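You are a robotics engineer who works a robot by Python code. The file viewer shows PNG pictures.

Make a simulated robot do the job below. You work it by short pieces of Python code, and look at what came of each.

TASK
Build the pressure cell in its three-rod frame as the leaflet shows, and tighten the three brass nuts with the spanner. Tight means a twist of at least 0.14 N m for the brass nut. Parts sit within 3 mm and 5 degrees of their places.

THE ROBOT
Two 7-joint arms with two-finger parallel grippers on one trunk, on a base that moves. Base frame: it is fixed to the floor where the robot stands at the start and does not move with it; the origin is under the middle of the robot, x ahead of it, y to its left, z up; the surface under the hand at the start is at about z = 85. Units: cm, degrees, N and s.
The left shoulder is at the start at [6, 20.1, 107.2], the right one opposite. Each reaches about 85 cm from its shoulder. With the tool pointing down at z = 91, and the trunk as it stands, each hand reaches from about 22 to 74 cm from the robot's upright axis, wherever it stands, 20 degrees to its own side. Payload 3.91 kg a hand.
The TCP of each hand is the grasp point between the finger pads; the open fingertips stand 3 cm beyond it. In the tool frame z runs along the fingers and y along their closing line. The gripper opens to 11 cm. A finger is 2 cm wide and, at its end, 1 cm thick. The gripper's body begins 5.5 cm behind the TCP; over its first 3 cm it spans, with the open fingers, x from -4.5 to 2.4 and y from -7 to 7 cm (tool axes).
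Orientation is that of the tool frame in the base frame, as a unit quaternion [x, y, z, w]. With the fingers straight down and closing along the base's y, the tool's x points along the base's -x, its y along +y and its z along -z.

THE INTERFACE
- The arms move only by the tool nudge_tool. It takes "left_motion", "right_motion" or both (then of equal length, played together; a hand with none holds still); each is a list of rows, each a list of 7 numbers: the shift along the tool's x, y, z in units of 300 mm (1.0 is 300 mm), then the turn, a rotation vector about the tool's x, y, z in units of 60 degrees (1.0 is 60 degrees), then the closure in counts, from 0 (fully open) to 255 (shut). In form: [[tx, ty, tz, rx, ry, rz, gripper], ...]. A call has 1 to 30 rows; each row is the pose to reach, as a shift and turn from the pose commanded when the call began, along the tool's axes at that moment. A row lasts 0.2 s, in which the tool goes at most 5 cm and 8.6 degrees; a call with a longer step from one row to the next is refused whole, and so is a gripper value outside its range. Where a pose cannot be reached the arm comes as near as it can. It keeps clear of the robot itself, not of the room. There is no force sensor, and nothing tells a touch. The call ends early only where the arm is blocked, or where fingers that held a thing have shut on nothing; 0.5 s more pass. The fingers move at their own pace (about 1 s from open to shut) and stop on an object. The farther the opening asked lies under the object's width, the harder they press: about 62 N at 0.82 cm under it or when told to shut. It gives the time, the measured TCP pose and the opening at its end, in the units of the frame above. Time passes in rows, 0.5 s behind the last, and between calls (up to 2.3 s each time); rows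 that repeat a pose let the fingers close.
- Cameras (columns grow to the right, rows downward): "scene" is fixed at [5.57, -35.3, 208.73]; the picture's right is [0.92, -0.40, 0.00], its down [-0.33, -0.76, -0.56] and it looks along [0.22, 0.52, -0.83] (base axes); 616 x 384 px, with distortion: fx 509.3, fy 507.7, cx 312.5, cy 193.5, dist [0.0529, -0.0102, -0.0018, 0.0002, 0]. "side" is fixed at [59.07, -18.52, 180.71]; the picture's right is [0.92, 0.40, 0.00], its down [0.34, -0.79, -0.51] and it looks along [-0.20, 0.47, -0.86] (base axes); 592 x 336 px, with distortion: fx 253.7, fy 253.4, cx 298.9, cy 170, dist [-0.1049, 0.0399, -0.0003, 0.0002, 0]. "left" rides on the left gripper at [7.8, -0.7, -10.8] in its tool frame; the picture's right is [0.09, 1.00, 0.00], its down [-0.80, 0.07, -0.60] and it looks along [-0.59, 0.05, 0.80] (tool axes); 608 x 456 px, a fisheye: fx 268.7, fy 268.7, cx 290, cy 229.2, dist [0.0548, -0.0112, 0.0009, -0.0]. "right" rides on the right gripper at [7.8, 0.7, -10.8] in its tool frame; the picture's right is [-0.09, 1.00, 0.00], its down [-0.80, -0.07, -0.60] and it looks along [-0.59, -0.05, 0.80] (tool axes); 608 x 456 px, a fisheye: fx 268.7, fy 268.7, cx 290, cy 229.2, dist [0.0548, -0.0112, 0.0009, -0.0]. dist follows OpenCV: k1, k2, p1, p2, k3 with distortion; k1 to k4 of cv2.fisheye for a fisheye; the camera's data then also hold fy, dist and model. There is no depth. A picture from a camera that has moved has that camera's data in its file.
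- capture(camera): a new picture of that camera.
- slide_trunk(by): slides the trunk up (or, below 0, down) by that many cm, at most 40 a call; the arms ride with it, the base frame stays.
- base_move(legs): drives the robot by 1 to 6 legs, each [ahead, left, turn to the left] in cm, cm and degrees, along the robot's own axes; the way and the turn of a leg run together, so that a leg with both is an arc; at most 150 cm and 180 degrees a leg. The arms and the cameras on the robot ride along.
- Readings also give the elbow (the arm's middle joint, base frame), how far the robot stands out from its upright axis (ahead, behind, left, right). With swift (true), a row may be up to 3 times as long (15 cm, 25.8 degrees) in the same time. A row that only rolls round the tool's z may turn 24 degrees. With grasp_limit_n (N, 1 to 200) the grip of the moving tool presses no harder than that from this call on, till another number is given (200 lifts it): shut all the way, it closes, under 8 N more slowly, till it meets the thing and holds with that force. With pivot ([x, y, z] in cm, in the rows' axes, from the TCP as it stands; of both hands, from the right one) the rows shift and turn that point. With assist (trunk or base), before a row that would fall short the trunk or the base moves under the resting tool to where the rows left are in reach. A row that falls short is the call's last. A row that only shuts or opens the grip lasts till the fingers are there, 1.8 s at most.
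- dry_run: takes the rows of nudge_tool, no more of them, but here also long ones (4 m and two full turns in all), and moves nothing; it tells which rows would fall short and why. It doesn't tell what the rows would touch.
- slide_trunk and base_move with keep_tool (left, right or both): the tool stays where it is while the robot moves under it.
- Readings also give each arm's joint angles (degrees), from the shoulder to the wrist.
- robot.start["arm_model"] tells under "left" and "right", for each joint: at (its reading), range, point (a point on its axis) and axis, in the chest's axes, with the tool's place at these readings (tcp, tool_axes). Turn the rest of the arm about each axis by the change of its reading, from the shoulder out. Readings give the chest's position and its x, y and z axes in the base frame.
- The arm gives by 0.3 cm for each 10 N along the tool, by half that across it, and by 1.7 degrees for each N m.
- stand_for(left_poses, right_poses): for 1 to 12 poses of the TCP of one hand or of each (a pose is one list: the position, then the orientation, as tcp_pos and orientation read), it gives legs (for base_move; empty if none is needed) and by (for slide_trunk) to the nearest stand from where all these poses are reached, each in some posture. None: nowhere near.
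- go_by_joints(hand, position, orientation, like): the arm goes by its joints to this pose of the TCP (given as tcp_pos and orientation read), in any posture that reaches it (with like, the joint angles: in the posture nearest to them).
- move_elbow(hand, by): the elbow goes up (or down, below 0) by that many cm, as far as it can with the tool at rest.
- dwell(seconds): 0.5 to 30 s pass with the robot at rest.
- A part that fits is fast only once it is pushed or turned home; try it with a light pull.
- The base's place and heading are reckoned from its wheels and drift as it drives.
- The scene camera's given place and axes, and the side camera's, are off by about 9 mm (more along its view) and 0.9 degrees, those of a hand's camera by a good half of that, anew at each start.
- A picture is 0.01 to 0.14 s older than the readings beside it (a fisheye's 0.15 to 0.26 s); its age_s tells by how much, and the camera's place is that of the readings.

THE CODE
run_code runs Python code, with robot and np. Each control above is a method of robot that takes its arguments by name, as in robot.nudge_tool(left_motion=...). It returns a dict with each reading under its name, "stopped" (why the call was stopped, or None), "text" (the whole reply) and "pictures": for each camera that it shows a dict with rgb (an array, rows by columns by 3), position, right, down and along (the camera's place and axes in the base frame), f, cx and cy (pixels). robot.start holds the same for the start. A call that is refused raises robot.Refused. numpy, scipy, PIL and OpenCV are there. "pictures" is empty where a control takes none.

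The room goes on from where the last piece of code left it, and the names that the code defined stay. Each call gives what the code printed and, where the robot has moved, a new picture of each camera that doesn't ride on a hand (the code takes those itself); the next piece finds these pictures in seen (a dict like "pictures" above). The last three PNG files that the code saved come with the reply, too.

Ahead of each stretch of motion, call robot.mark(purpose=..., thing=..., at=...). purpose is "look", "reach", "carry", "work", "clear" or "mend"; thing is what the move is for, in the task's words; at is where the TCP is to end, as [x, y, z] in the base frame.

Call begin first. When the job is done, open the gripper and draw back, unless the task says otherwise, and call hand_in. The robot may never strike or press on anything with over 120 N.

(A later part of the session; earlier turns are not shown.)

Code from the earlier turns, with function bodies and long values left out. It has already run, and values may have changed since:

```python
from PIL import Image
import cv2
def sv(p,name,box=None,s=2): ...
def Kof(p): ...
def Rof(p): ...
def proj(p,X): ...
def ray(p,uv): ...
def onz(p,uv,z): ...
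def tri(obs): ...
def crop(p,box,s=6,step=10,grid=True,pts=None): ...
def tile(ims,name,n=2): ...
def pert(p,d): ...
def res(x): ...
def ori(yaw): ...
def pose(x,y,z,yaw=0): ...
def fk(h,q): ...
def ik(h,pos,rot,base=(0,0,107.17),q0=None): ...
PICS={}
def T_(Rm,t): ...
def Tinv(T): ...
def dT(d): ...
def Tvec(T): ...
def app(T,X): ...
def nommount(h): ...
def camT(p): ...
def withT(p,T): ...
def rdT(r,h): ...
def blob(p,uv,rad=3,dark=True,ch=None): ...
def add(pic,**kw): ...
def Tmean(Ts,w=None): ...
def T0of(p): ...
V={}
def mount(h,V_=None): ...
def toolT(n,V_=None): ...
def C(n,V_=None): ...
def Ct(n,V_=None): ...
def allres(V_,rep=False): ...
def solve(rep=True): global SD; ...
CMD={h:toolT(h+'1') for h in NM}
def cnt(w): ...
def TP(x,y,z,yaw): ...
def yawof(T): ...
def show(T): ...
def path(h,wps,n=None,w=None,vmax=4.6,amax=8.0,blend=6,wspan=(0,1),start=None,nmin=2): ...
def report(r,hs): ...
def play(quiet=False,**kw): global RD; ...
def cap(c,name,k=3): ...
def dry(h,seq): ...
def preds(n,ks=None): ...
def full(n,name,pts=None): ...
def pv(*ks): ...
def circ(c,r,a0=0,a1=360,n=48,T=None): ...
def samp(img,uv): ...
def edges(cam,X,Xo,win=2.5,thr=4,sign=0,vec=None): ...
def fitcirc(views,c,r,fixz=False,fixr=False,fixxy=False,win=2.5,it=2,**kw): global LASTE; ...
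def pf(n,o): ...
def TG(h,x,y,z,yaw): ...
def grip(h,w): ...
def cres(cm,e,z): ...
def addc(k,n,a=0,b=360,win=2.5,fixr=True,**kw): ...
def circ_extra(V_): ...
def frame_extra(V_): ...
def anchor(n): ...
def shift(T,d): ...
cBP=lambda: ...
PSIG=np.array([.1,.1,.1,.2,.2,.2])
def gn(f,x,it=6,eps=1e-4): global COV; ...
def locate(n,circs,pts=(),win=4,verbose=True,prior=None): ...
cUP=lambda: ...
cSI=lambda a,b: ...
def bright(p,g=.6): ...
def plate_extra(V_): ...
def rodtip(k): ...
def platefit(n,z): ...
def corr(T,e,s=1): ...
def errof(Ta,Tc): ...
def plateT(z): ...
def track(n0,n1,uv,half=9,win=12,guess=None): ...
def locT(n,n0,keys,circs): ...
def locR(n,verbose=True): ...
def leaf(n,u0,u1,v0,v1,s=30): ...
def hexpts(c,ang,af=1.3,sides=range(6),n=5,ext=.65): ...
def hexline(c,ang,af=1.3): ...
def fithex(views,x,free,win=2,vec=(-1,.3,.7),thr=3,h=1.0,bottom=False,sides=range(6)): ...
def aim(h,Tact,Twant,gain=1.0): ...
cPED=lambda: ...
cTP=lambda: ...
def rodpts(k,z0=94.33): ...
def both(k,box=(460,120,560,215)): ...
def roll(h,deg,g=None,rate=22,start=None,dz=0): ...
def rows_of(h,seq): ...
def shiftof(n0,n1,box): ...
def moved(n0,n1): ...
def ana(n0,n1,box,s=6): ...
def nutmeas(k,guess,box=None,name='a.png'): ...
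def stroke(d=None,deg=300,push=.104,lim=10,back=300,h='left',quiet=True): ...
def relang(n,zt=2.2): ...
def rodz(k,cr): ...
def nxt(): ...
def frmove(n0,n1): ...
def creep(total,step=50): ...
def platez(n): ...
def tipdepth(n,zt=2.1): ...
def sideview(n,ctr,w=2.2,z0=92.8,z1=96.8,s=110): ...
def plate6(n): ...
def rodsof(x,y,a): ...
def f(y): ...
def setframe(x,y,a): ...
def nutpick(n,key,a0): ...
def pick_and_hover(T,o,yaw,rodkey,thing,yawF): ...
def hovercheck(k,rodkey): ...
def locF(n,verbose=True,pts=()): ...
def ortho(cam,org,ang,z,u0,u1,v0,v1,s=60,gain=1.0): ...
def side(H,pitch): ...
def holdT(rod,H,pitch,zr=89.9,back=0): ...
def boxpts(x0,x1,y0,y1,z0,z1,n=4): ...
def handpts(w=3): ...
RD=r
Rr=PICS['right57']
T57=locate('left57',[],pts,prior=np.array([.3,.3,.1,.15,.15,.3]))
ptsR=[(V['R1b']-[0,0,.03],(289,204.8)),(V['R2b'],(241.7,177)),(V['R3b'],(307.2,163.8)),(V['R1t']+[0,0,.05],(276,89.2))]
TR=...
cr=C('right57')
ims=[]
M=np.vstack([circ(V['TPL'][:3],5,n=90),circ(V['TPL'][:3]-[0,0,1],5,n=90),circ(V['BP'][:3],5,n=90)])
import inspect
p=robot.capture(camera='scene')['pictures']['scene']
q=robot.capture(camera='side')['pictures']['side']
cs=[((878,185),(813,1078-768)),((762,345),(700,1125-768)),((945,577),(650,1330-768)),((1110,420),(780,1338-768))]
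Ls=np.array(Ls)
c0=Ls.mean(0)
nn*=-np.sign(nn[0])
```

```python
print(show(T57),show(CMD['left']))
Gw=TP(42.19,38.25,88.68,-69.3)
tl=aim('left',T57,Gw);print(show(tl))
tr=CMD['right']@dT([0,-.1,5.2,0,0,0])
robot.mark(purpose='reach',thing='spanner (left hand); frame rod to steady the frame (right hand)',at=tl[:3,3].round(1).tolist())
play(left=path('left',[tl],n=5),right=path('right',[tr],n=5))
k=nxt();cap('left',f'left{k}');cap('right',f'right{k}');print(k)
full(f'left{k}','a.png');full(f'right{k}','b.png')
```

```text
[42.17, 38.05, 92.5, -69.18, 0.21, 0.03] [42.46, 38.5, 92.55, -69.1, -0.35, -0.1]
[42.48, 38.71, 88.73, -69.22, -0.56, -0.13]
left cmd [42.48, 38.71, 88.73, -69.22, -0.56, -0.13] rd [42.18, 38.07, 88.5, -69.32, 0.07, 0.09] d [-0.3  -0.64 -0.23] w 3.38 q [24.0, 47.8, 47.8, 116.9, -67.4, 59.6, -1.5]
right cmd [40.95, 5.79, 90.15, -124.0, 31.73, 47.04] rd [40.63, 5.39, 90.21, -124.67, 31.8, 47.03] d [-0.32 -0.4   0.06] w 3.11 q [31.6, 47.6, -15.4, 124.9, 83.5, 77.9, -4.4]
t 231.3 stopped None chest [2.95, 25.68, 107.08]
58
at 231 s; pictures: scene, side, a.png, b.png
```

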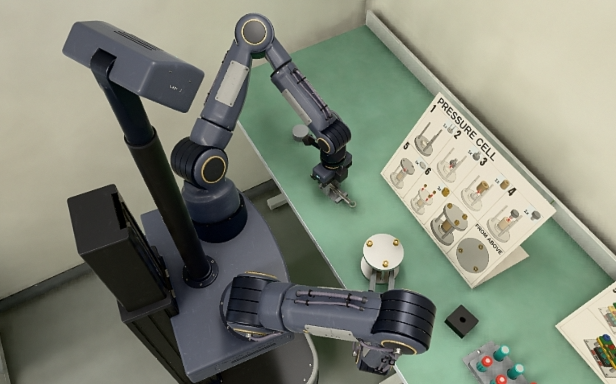

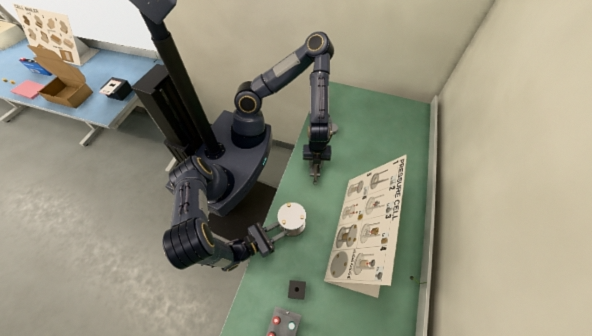

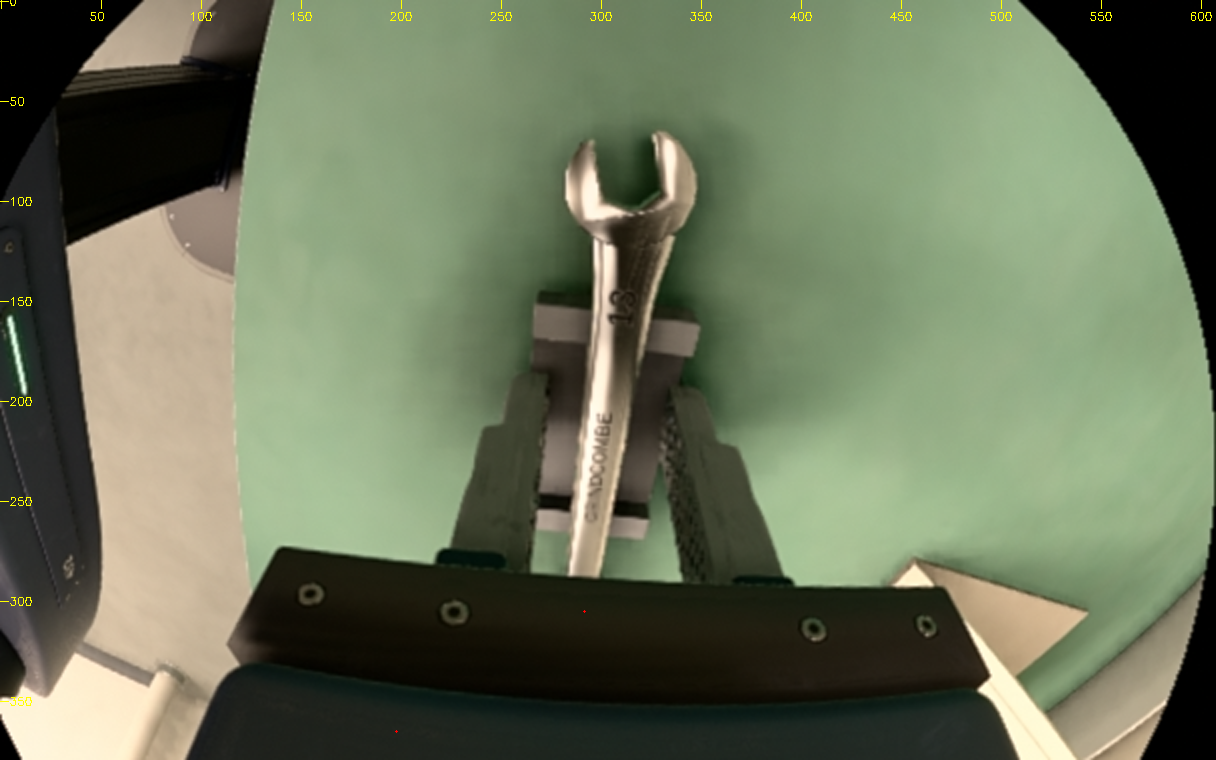

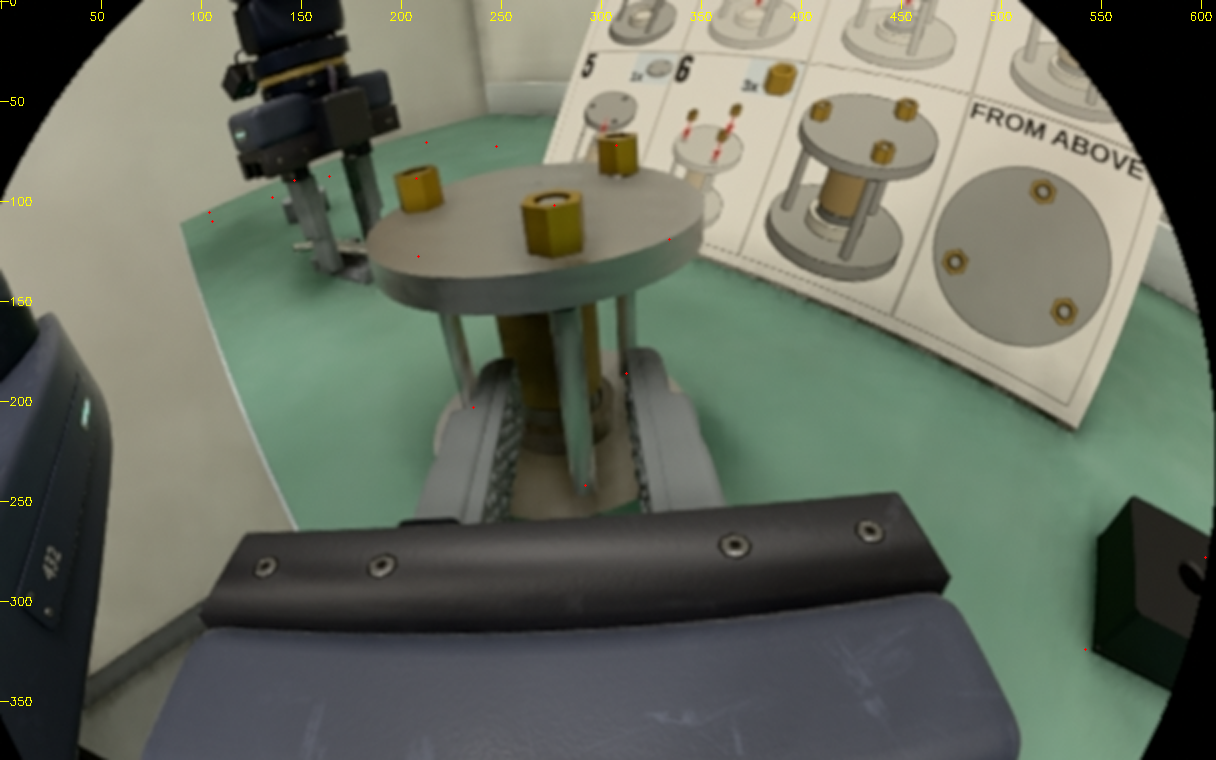

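```python
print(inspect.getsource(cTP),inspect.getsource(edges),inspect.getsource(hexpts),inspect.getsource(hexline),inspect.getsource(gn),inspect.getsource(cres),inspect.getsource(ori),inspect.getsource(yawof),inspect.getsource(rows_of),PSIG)
for n in('right58',):
    T=toolT(n);print(show(T),app(Tinv(T),np.array([[42.03,7.21,89.9]])))
    c=C(n)
    P=np.vstack([circ(V['TPL'][:3],5.02,0,355,72),circ(V['TPL'][:3]-[0,0,1],5.02,170,300,30),circ(V['R1b'],.4,0,330,12),circ(V['R1t'],.4,0,330,12)]+[[V[k][:3]*[1,1,0]+[0,0,z] for z in np.arange(86,93,1.)] for k in('R1t','R2t','R3t')])
    a=crop(PICS[n],(170,50,370,270),5,20,pts=proj(c,P))
Image.fromarray(a).save('a.png')
T=toolT('left58');print(show(T))
cl=withT(PICS['left58'],TP(0,0,0,180)@mount('left'))
Image.fromarray(ortho(cl,(0,0),0,-2.15,-4,9,-3,3,s=90)).save('b.png')
```

```text
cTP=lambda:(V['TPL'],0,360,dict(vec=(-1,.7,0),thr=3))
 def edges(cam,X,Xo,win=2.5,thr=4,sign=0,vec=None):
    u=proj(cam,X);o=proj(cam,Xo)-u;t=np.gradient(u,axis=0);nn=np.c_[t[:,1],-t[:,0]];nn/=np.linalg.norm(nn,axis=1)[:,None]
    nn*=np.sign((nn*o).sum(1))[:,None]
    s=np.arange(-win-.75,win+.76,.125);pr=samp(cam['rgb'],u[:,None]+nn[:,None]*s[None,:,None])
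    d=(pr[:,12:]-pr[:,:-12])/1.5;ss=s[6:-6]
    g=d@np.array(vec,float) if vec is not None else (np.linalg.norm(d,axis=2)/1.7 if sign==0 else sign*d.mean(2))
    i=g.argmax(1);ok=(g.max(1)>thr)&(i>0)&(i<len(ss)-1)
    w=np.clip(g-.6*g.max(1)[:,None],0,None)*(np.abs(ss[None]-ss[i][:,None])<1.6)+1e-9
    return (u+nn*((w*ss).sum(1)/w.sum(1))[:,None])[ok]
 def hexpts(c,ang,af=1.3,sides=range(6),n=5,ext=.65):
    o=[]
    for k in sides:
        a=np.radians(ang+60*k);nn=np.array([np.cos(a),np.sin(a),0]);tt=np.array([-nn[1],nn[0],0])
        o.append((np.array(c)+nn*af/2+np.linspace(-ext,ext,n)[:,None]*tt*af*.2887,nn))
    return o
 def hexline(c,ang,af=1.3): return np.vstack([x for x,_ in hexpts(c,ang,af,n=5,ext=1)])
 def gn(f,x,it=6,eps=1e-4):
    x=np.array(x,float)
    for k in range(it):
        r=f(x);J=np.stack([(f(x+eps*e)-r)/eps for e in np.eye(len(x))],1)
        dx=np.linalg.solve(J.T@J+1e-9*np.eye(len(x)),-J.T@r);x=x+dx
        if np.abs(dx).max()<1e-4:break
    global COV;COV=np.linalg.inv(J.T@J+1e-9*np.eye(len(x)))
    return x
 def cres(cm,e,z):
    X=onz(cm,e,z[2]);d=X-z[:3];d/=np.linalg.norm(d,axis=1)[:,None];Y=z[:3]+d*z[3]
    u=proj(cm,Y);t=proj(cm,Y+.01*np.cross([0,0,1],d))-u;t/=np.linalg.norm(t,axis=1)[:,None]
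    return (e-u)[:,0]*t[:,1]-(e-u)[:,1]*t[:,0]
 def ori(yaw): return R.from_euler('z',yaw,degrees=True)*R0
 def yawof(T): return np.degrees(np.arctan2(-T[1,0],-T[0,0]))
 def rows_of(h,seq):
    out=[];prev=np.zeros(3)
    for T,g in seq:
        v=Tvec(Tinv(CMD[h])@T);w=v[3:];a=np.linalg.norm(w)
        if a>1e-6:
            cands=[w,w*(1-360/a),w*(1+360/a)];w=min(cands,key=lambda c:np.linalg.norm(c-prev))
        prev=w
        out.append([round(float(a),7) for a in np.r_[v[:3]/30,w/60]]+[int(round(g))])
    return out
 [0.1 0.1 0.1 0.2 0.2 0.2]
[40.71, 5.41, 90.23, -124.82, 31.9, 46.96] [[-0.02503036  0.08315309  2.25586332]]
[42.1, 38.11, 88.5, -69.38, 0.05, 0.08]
at 231 s; pictures: a.png, b.png
```

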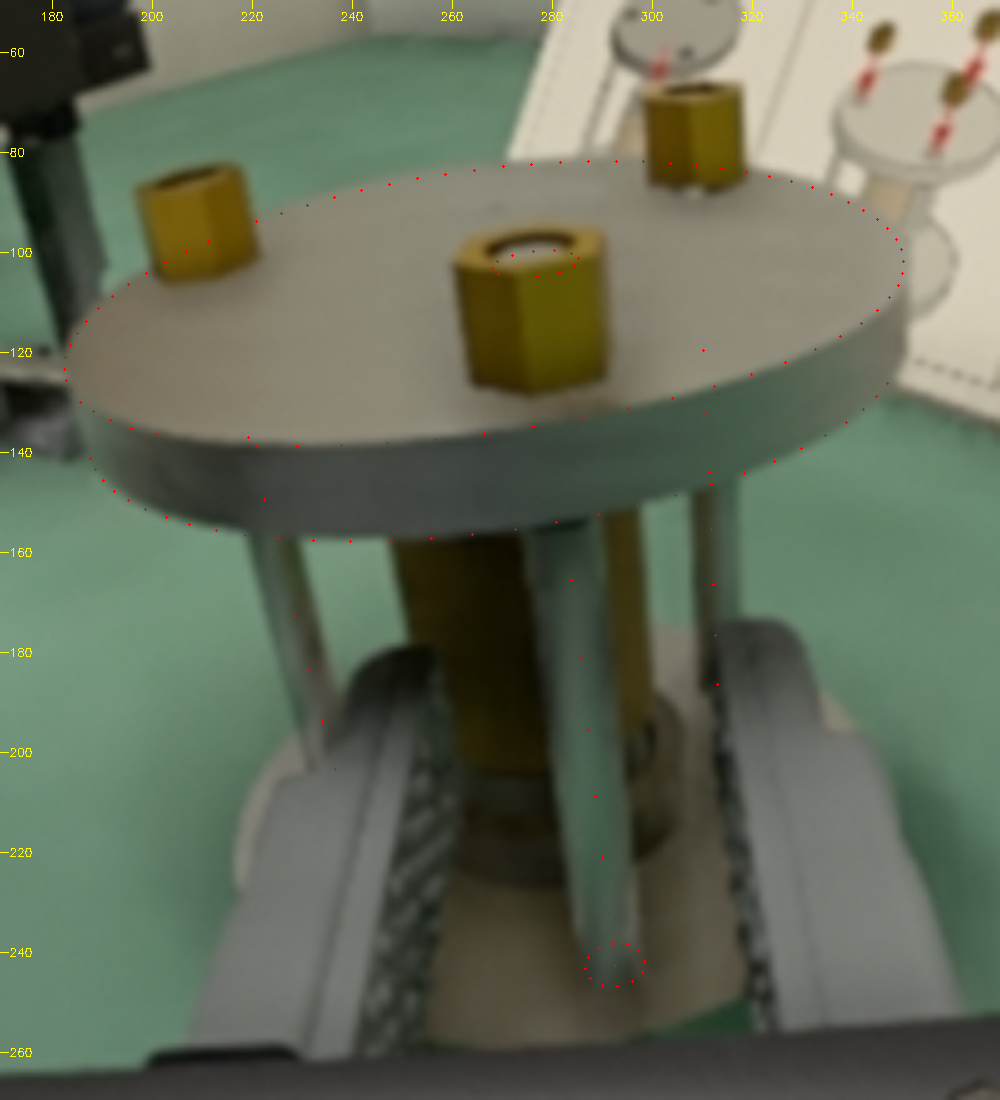

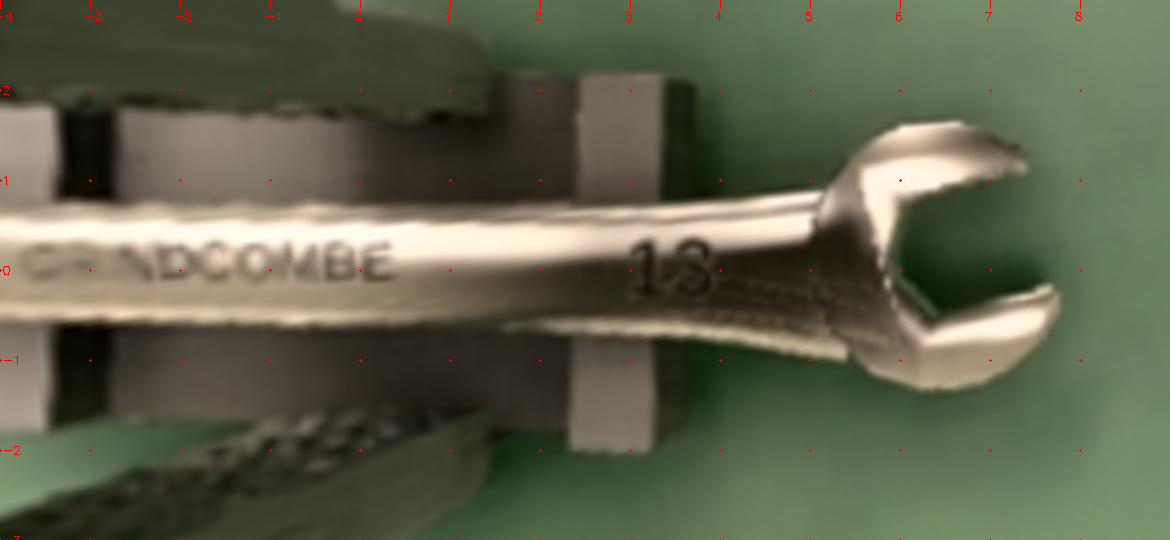

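```python
robot.mark(purpose='reach',thing='spanner (left hand); frame rod to steady the frame (right hand)',at=CMD['left'][:3,3].round(1).tolist())
play(left=[(CMD['left'],255)],right=[(CMD['right'],255)],grasp_limit_n=45)
GRIPCMD=CMD['left'].copy()
k=nxt();cap('left',f'left{k}');cap('right',f'right{k}');print(k)
def tcam(n): return withT(PICS[n],TP(0,0,0,180)@mount('left'))
Image.fromarray(ortho(tcam(f'left{k}'),(0,0),0,-2.15,-4,9,-3,3,s=90)).save('b.png')
Image.fromarray(crop(PICS[f'right{k}'],(170,50,370,270),5,20)).save('a.png')
Image.fromarray(ortho(tcam(f'left{k}'),(0,0),0,-2.15,4.5,8.5,-2,2,s=220)).save('c.png')
print(shiftof('right58',f'right{k}',(250,90,300,135)),shiftof('right58',f'right{k}',(400,30,540,170)))
```

```text
left cmd [42.48, 38.71, 88.73, -69.22, -0.56, -0.13] rd [42.19, 38.02, 88.52, -69.48, -0.25, 0.04] d [-0.29 -0.69 -0.21] w 1.29 q [23.9, 47.9, 47.8, 116.7, -67.1, 59.8, -1.8]
right cmd [40.95, 5.79, 90.15, -124.0, 31.73, 47.04] rd [40.67, 5.37, 90.25, -124.8, 31.97, 46.89] d [-0.28 -0.42  0.1 ] w 0.77 q [31.6, 47.5, -15.3, 125.0, 83.6, 77.8, -4.3]
t 232.7 stopped None chest [2.97, 25.67, 107.08]
59
(array([-1.55, -0.94]), 0.998) (array([-0.89, -0.7 ]), 0.997)
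at 233 s; pictures: scene, side, b.png, a.png, c.png
```

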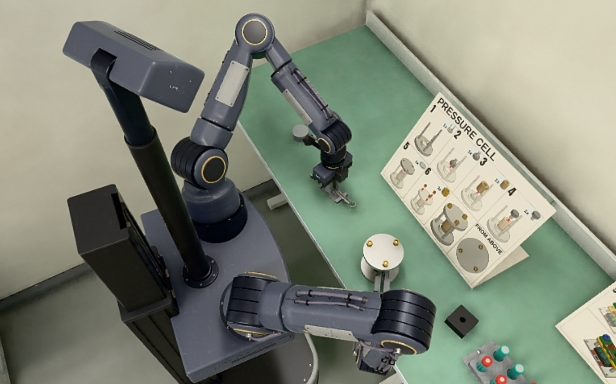

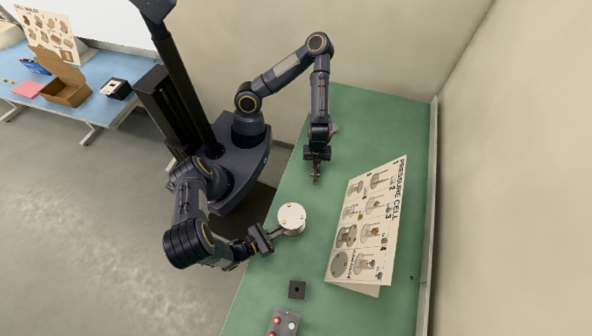

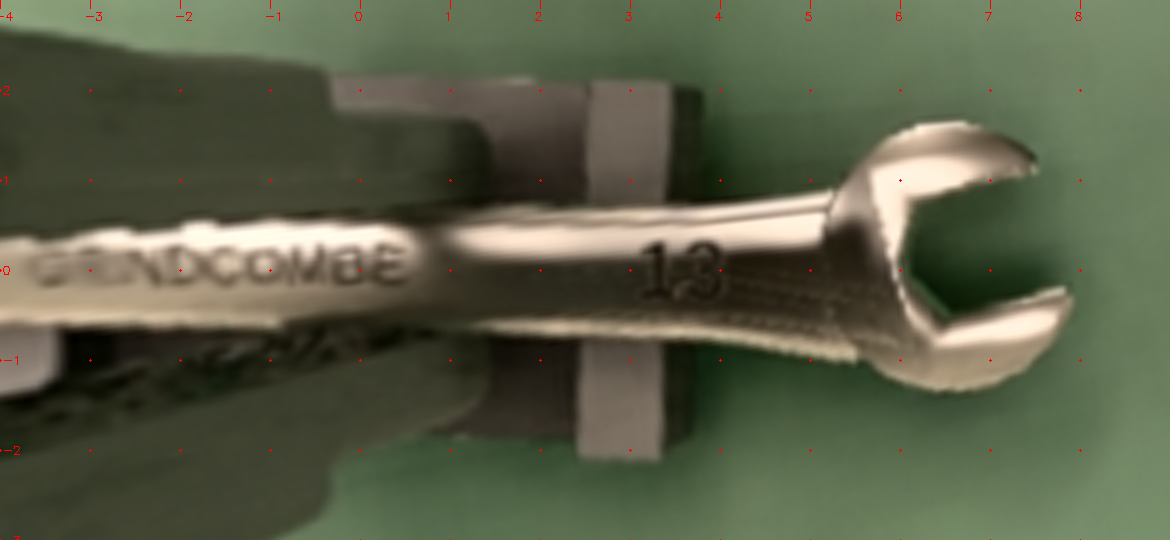

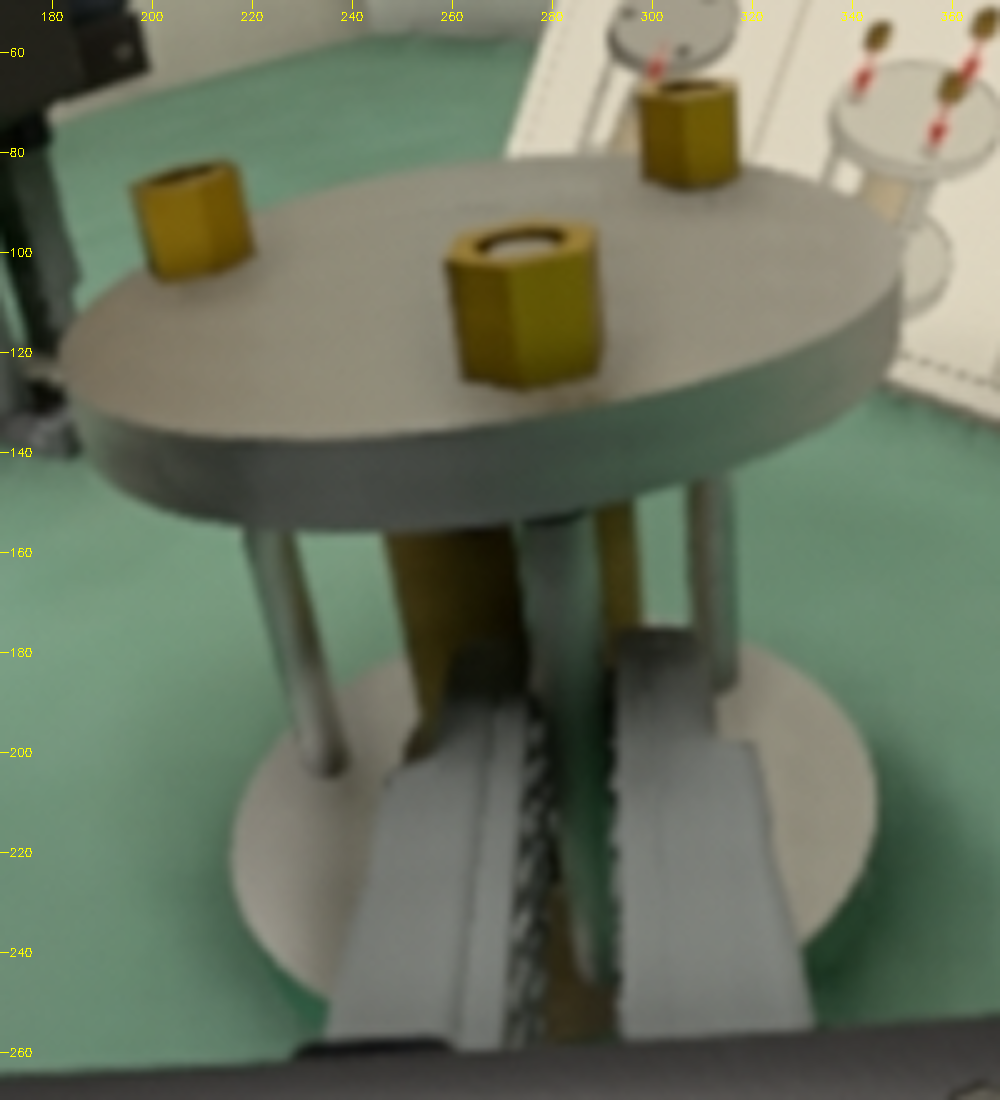

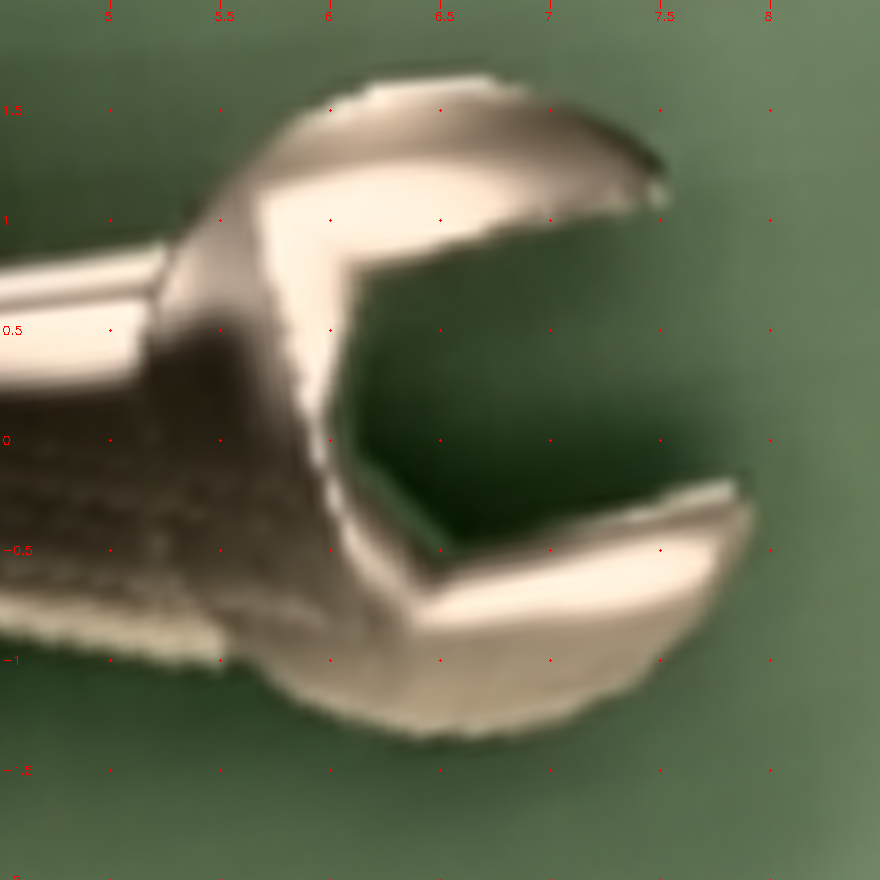

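```python
JT=dT([6.91,-.288,2.23,0,0,-15])
def jawT(N,a,back=0,z=95.15,lat=0): return TP(N[0],N[1],z,a)@dT([-back,lat,0,0,0,0])
def handT(N,a,back=0,z=95.15,lat=0): return jawT(N,a,back,z,lat)@Tinv(JT)
E0=np.array([-.35,-.5,-.2,-.2,.45,.15])
w1=shift(CMD['left'],[0,0,4])
w3=corr(handT(V['R3t'],112.6,5.5,95.9),E0,-1);w4=corr(handT(V['R3t'],112.6,2.0),E0,-1)
w2=corr(TP(43.3,31.5,97.3,10),E0,-1)
seq=path('left',[w1,w2,w3,w4],amax=8.2,vmax=4.5);print(len(seq))
for T,g in seq[::2]: print(show(T),app(T,np.array([[7.9,0,2.5],[-9.2,0,2.5]])).round(1).tolist())
dry('left',seq)
```

```text
25
[42.48, 38.71, 89.81, -69.22, -0.56, -0.13] [[39.7, 46.1, 87.3], [45.7, 30.1, 87.3]]
[42.61, 38.0, 93.23, -60.78, -0.55, -0.14] [[38.7, 44.9, 90.8], [47.1, 30.0, 90.7]]
[42.84, 36.67, 94.18, -45.06, -0.53, -0.15] [[37.2, 42.3, 91.7], [49.3, 30.1, 91.6]]
[43.07, 35.34, 95.12, -29.33, -0.51, -0.16] [[36.2, 39.2, 92.7], [51.1, 30.8, 92.6]]
[43.3, 34.01, 96.07, -13.61, -0.48, -0.16] [[35.6, 35.9, 93.6], [52.2, 31.8, 93.5]]
[43.53, 32.68, 97.0, 2.1, -0.46, -0.16] [[35.6, 32.4, 94.6], [52.7, 33.0, 94.4]]
[43.69, 31.28, 97.56, 17.85, -0.45, -0.15] [[36.2, 28.8, 95.1], [52.4, 34.1, 95.0]]
[43.79, 29.8, 97.72, 33.56, -0.45, -0.15] [[37.2, 25.4, 95.3], [51.4, 34.9, 95.1]]
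[43.88, 28.31, 97.87, 49.29, -0.45, -0.15] [[38.7, 22.3, 95.4], [49.9, 35.3, 95.3]]
[43.97, 26.83, 98.02, 65.01, -0.45, -0.15] [[40.6, 19.7, 95.6], [47.8, 35.2, 95.5]]
[44.07, 25.35, 98.17, 80.74, -0.45, -0.15] [[42.8, 17.5, 95.7], [45.5, 34.4, 95.6]]
[44.27, 23.64, 98.25, 95.89, -0.45, -0.15] [[45.1, 15.8, 95.8], [43.3, 32.8, 95.7]]
[45.51, 20.51, 97.58, 97.8, -0.45, -0.15] [[46.6, 12.7, 95.1], [44.2, 29.6, 95.1]]
every row is in reach
at 233 s; pictures: scene, side
```

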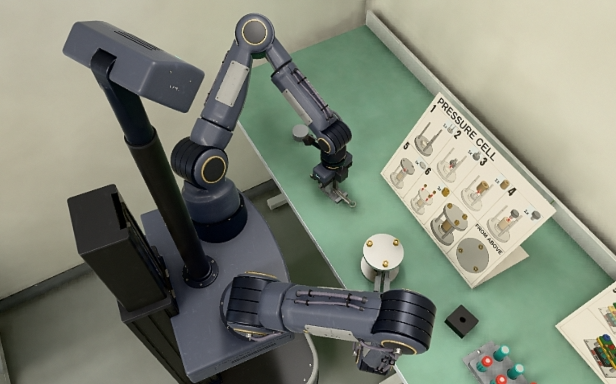

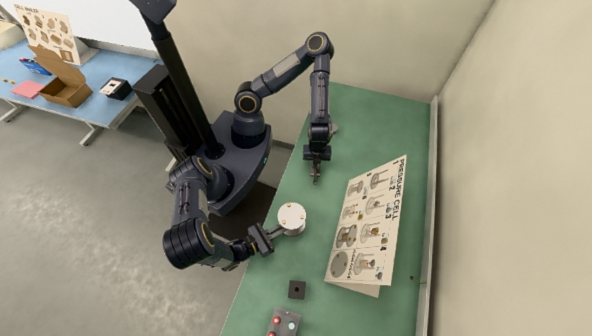

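```python
robot.mark(purpose='carry',thing='spanner, to the third brass nut',at=w4[:3,3].round(1).tolist())
play(left=seq,grasp_limit_n=18)
def look():
    k=nxt();cap('left',f'left{k}');cap('right',f'right{k}');return k
k=look();print(k)
full(f'left{k}','a.png')
Image.fromarray(crop(PICS[f'right{k}'],(150,20,390,200),5,20)).save('b.png')
Image.fromarray(ortho(tcam(f'left{k}'),(0,0),0,-2.15,4.5,10.5,-2,2.5,s=190)).save('c.png')
T=locF(f'left{k}');print(errof(T,CMD['left']).round(2))
```

```text
left cmd [45.51, 20.51, 97.58, 97.8, -0.45, -0.15] rd [44.99, 19.7, 97.41, 97.06, 0.0, -0.0] d [-0.52 -0.81 -0.17] w 1.32 q [-22.3, 47.5, 23.2, 90.6, -36.3, 64.0, 159.8]
t 238.7 stopped None chest [2.99, 25.75, 107.1]
60
left60 pose [45.23, 19.86, 97.48, 97.2, 0.05, 0.1] d [-0.06 -0.23 -0.06  0.05  0.02 -0.13] [(26, 0.08)] []
[-0.28 -0.65 -0.1  -0.6   0.5   0.25]
at 239 s; pictures: scene, side, a.png, b.png, c.png
```

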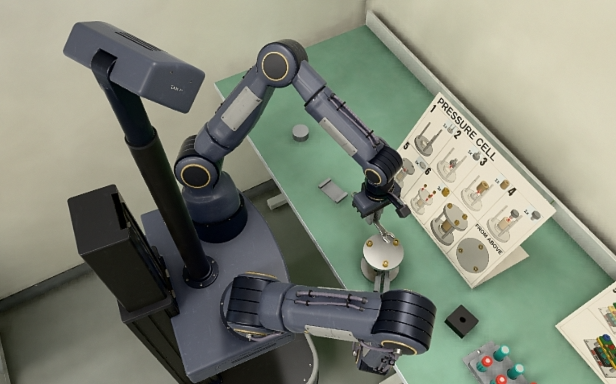

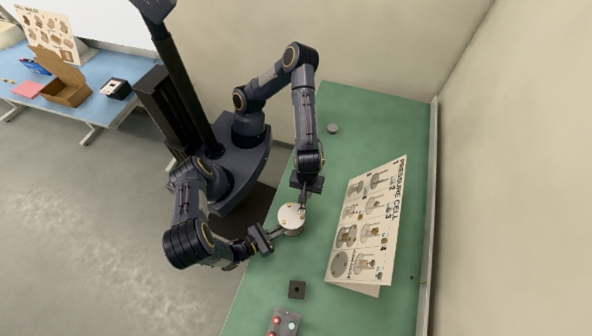

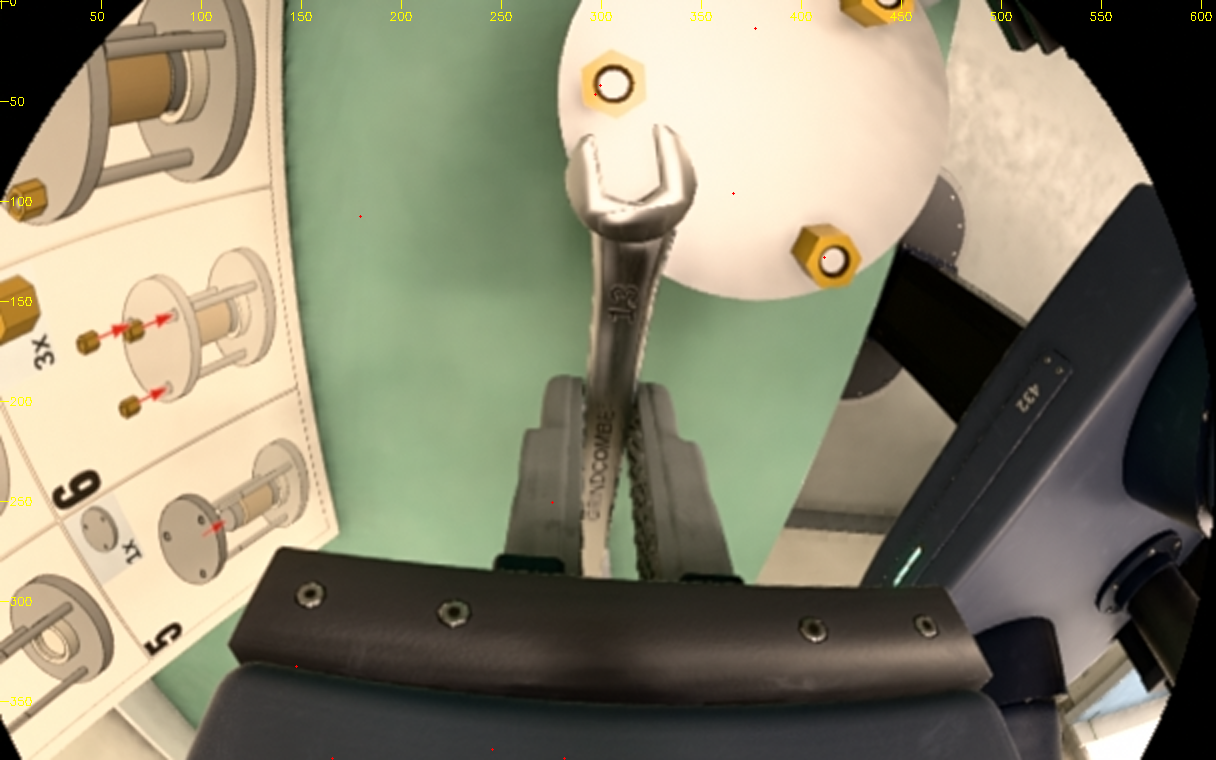

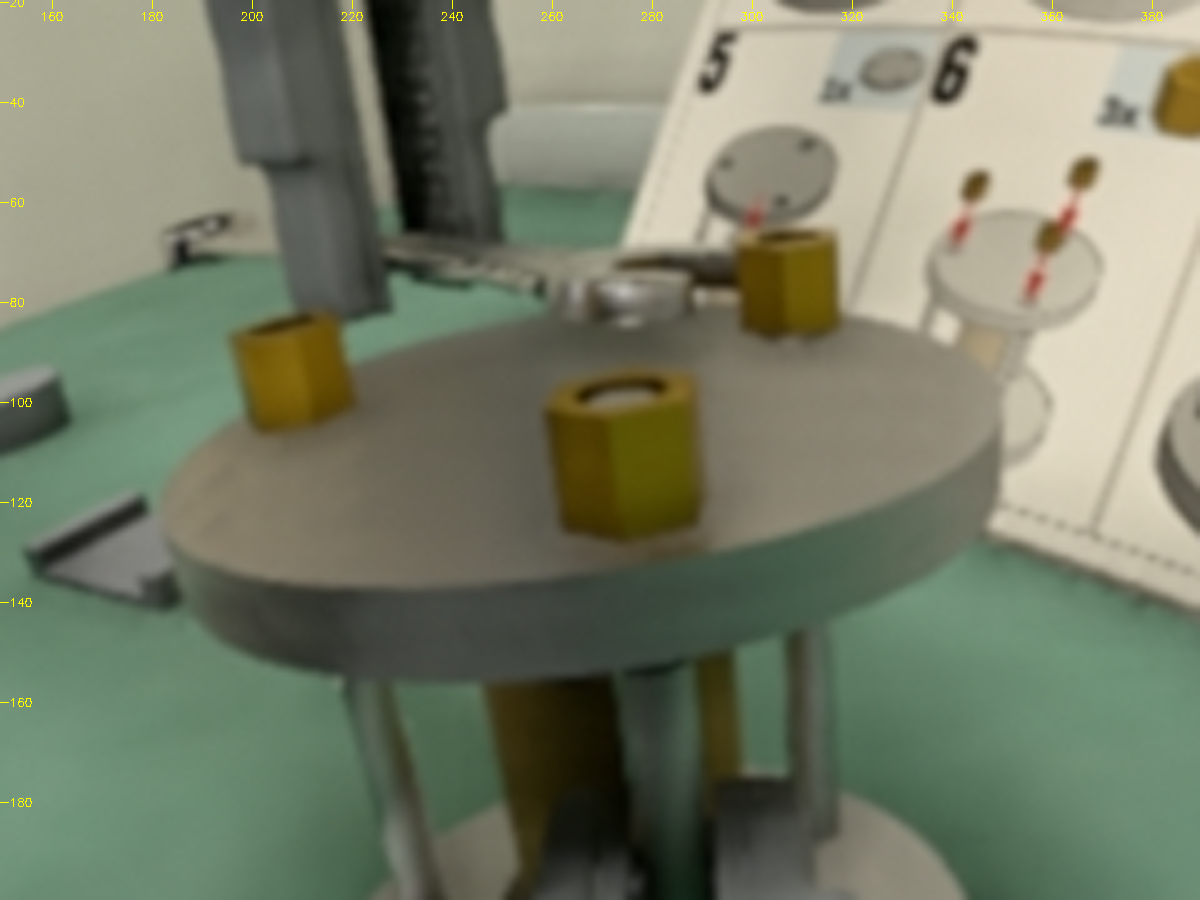

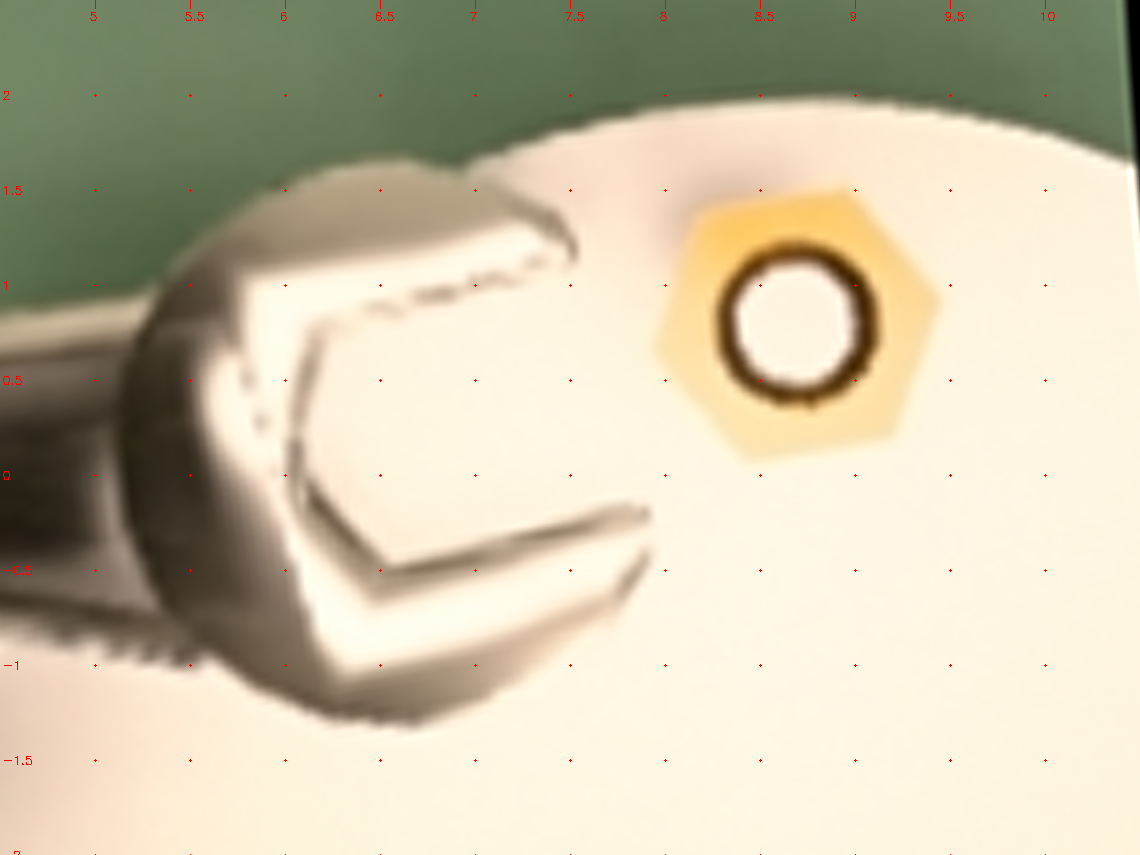

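```python
print(tcam('left60')['position'])
JT=dT([6.915,-.27,2.23,0,0,-15])
def jcam(n): return withT(PICS[n],TP(0,0,0,180)@Tinv(JT)@mount('left'))
def nutJ(n,x0,zt=.42,ang=30,png=None,sides=range(6)):
    c=jcam(n);z=np.array([x0[0],x0[1],zt,.42])
    for w in (5,2,1.5):
        e=edges(c,circ(z[:3],z[3],0,360),circ(z[:3],z[3]+.1,0,360),w,8,vec=(1,0,-.6))
        z[[0,1,3]]=gn(lambda y:cres(c,e,np.array([y[0],y[1],zt,y[2]])),z[[0,1,3]])
    best=None
    for a0 in (ang-12,ang,ang+12):
        try:
            x,r,m=fithex([c],[z[0],z[1],zt,a0,1.3],[3,4],vec=(-1,0,1),sides=sides,win=2.5)
            if best is None or (r+.05)/m<best[0]: best=((r+.05)/m,x,r,m)
        except Exception as e_: pass
    x=best[1];print(n,'nut in jaw: ahead %.3f left %.3f (r %.3f) turned ccw %.1f af %.2f'%(z[0],z[1],z[3],(x[3])%60-30,x[4]),best[2:])
    if png:
        s=170;u0,u1,v0,v1=-2,4,-2,2;im=ortho(c,(0,0),0,0,u0,u1,v0,v1,s=s)
        P=onz(c,proj(c,hexline(x[:3],x[3],x[4])),0)
        for X in P: cv2.circle(im,(int((X[0]-u0)*s),int((v1-X[1])*s)),2,(0,0,255),-1)
        for v in(-.69,.69):
            for u in np.arange(-.6,.8,.15): cv2.circle(im,(int((u-u0)*s),int((v1-v)*s)),2,(0,160,0),-1)
        Image.fromarray(im).save(png)
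    return z[0],z[1],x[3]%60-30
m=nutJ('left60',(1.85,0.05),png='a.png')
c=jcam('left59');s=170;im=ortho(c,(0,0),0,0,-2,2,-2,2,s=s)
for v in(-.69,.69):
    for u in np.arange(-.6,.8,.15): cv2.circle(im,(int((u+2)*s),int((2-v)*s)),2,(255,0,255),-1)
Image.fromarray(im).save('b.png')
```

```text
[ 8.10391441  1.26674503 10.48106059]
left60 nut in jaw: ahead 1.843 left 0.060 (r 0.411) turned ccw -4.9 af 1.32 (0.07, 30)
at 239 s; pictures: a.png, b.png
```

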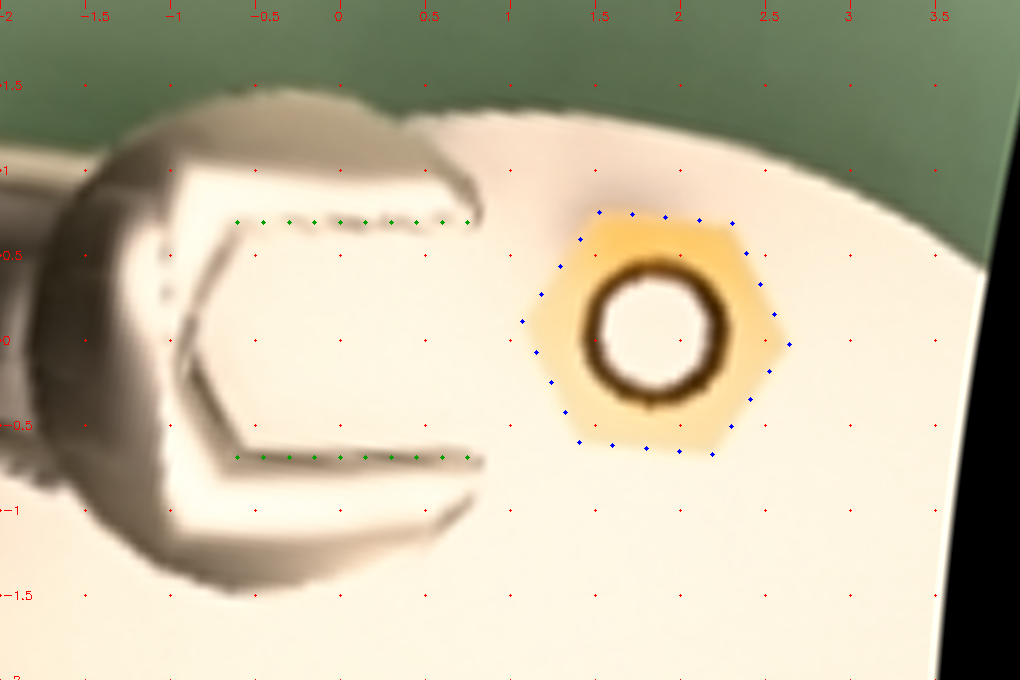

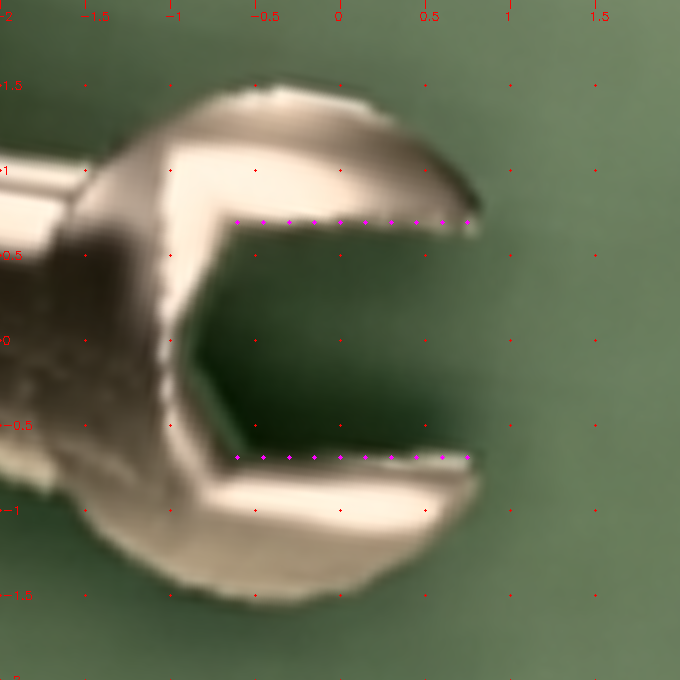

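```python
def target(m,dz=0): # commanded jaw frame when seated on the nut
    return CMD['left']@JT@dT([m[0],-m[1],dz,0,0,-m[2]])
def HT(Jc,back=0,rot=0,up=0): return Jc@dT([0,0,-up,0,0,rot])@dT([-back,0,0,0,0,0])@Tinv(JT)
Jc=target(m,dz=.1)
robot.mark(purpose='work',thing='spanner onto the third brass nut',at=HT(Jc)[:3,3].round(1).tolist())
play(left=path('left',[HT(Jc,1.3)],n=3))
k=look();m=nutJ(f'left{k}',(1.3,0),zt=.5,png='a.png')
T=locF(f'left{k}');print(errof(T,CMD['left']).round(2))
Image.fromarray(crop(PICS[f'right{k}'],(170,40,370,160),5,20)).save('b.png')
```

```text
left cmd [46.47, 20.15, 97.47, 92.9, -0.45, -0.15] rd [46.01, 19.57, 97.45, 92.59, 0.24, -0.08] d [-0.46 -0.58 -0.02] w 1.32 q [-21.7, 48.7, 23.7, 88.6, -37.2, 64.7, 154.7]
t 239.6 stopped None chest [3.0, 25.75, 107.1]
left61 nut in jaw: ahead 1.541 left -0.107 (r 0.412) turned ccw 0.0 af 1.33 (0.08, 30)
left61 pose [46.15, 19.73, 97.39, 92.6, 0.32, -0.03] d [-0.15 -0.09 -0.02  0.04 -0.02 -0.02] [(25, 0.11)] []
[-0.32 -0.42 -0.08 -0.3   0.77  0.12]
at 240 s; pictures: scene, side, a.png, b.png
```

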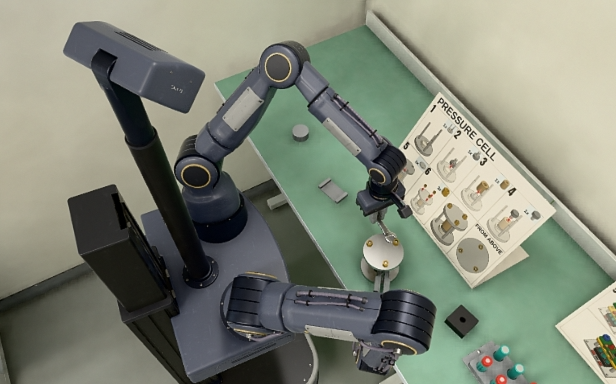

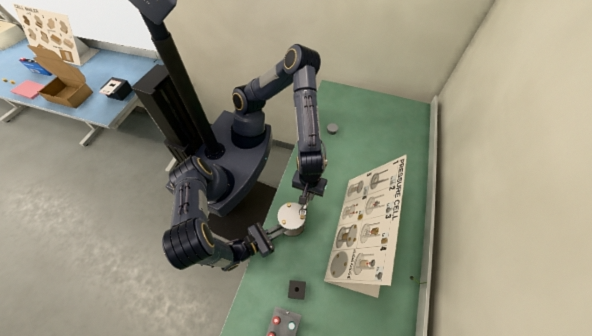

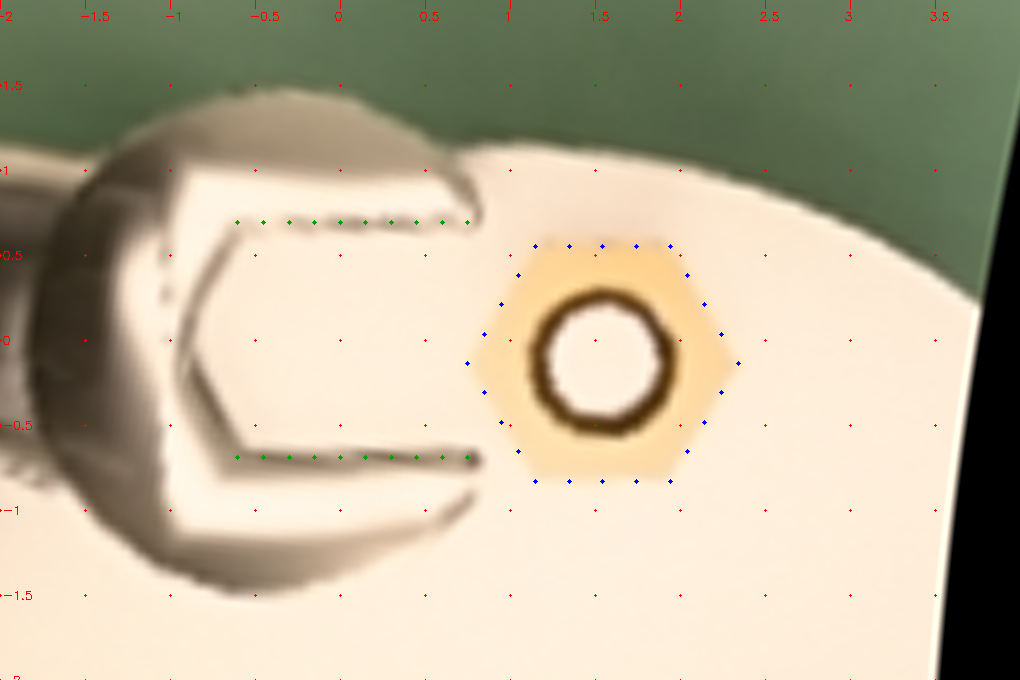

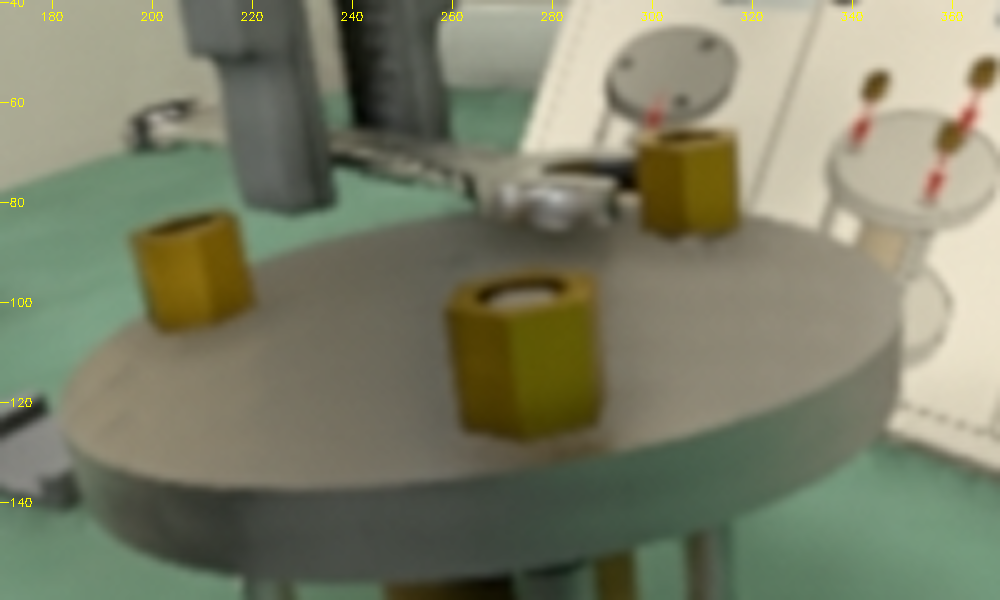

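```python
Jc=target((m[0],m[1],-.8))
play(left=path('left',[HT(Jc,1.24)],n=3))
k=look();m=nutJ(f'left{k}',(1.25,0),zt=.5,png='a.png')
T=locF(f'left{k}');print(errof(T,CMD['left']).round(2))
```

```text
left cmd [46.57, 19.84, 97.47, 92.1, -0.45, -0.15] rd [46.02, 19.24, 97.32, 91.78, 0.16, 0.16] d [-0.55 -0.6  -0.15] w 1.32 q [-22.1, 49.3, 23.8, 87.7, -37.2, 65.2, 154.1]
t 240.4 stopped None chest [3.0, 25.75, 107.1]
left62 nut in jaw: ahead 1.266 left -0.048 (r 0.409) turned ccw 0.3 af 1.32 (0.15, 30)
left62 pose [46.12, 19.37, 97.24, 91.83, 0.2, 0.31] d [-0.17 -0.11  0.11  0.09 -0.13 -0.03] [(12, 0.42)] []
[-0.45 -0.47 -0.23 -0.27  0.65  0.46]
at 240 s; pictures: scene, side, a.png
```

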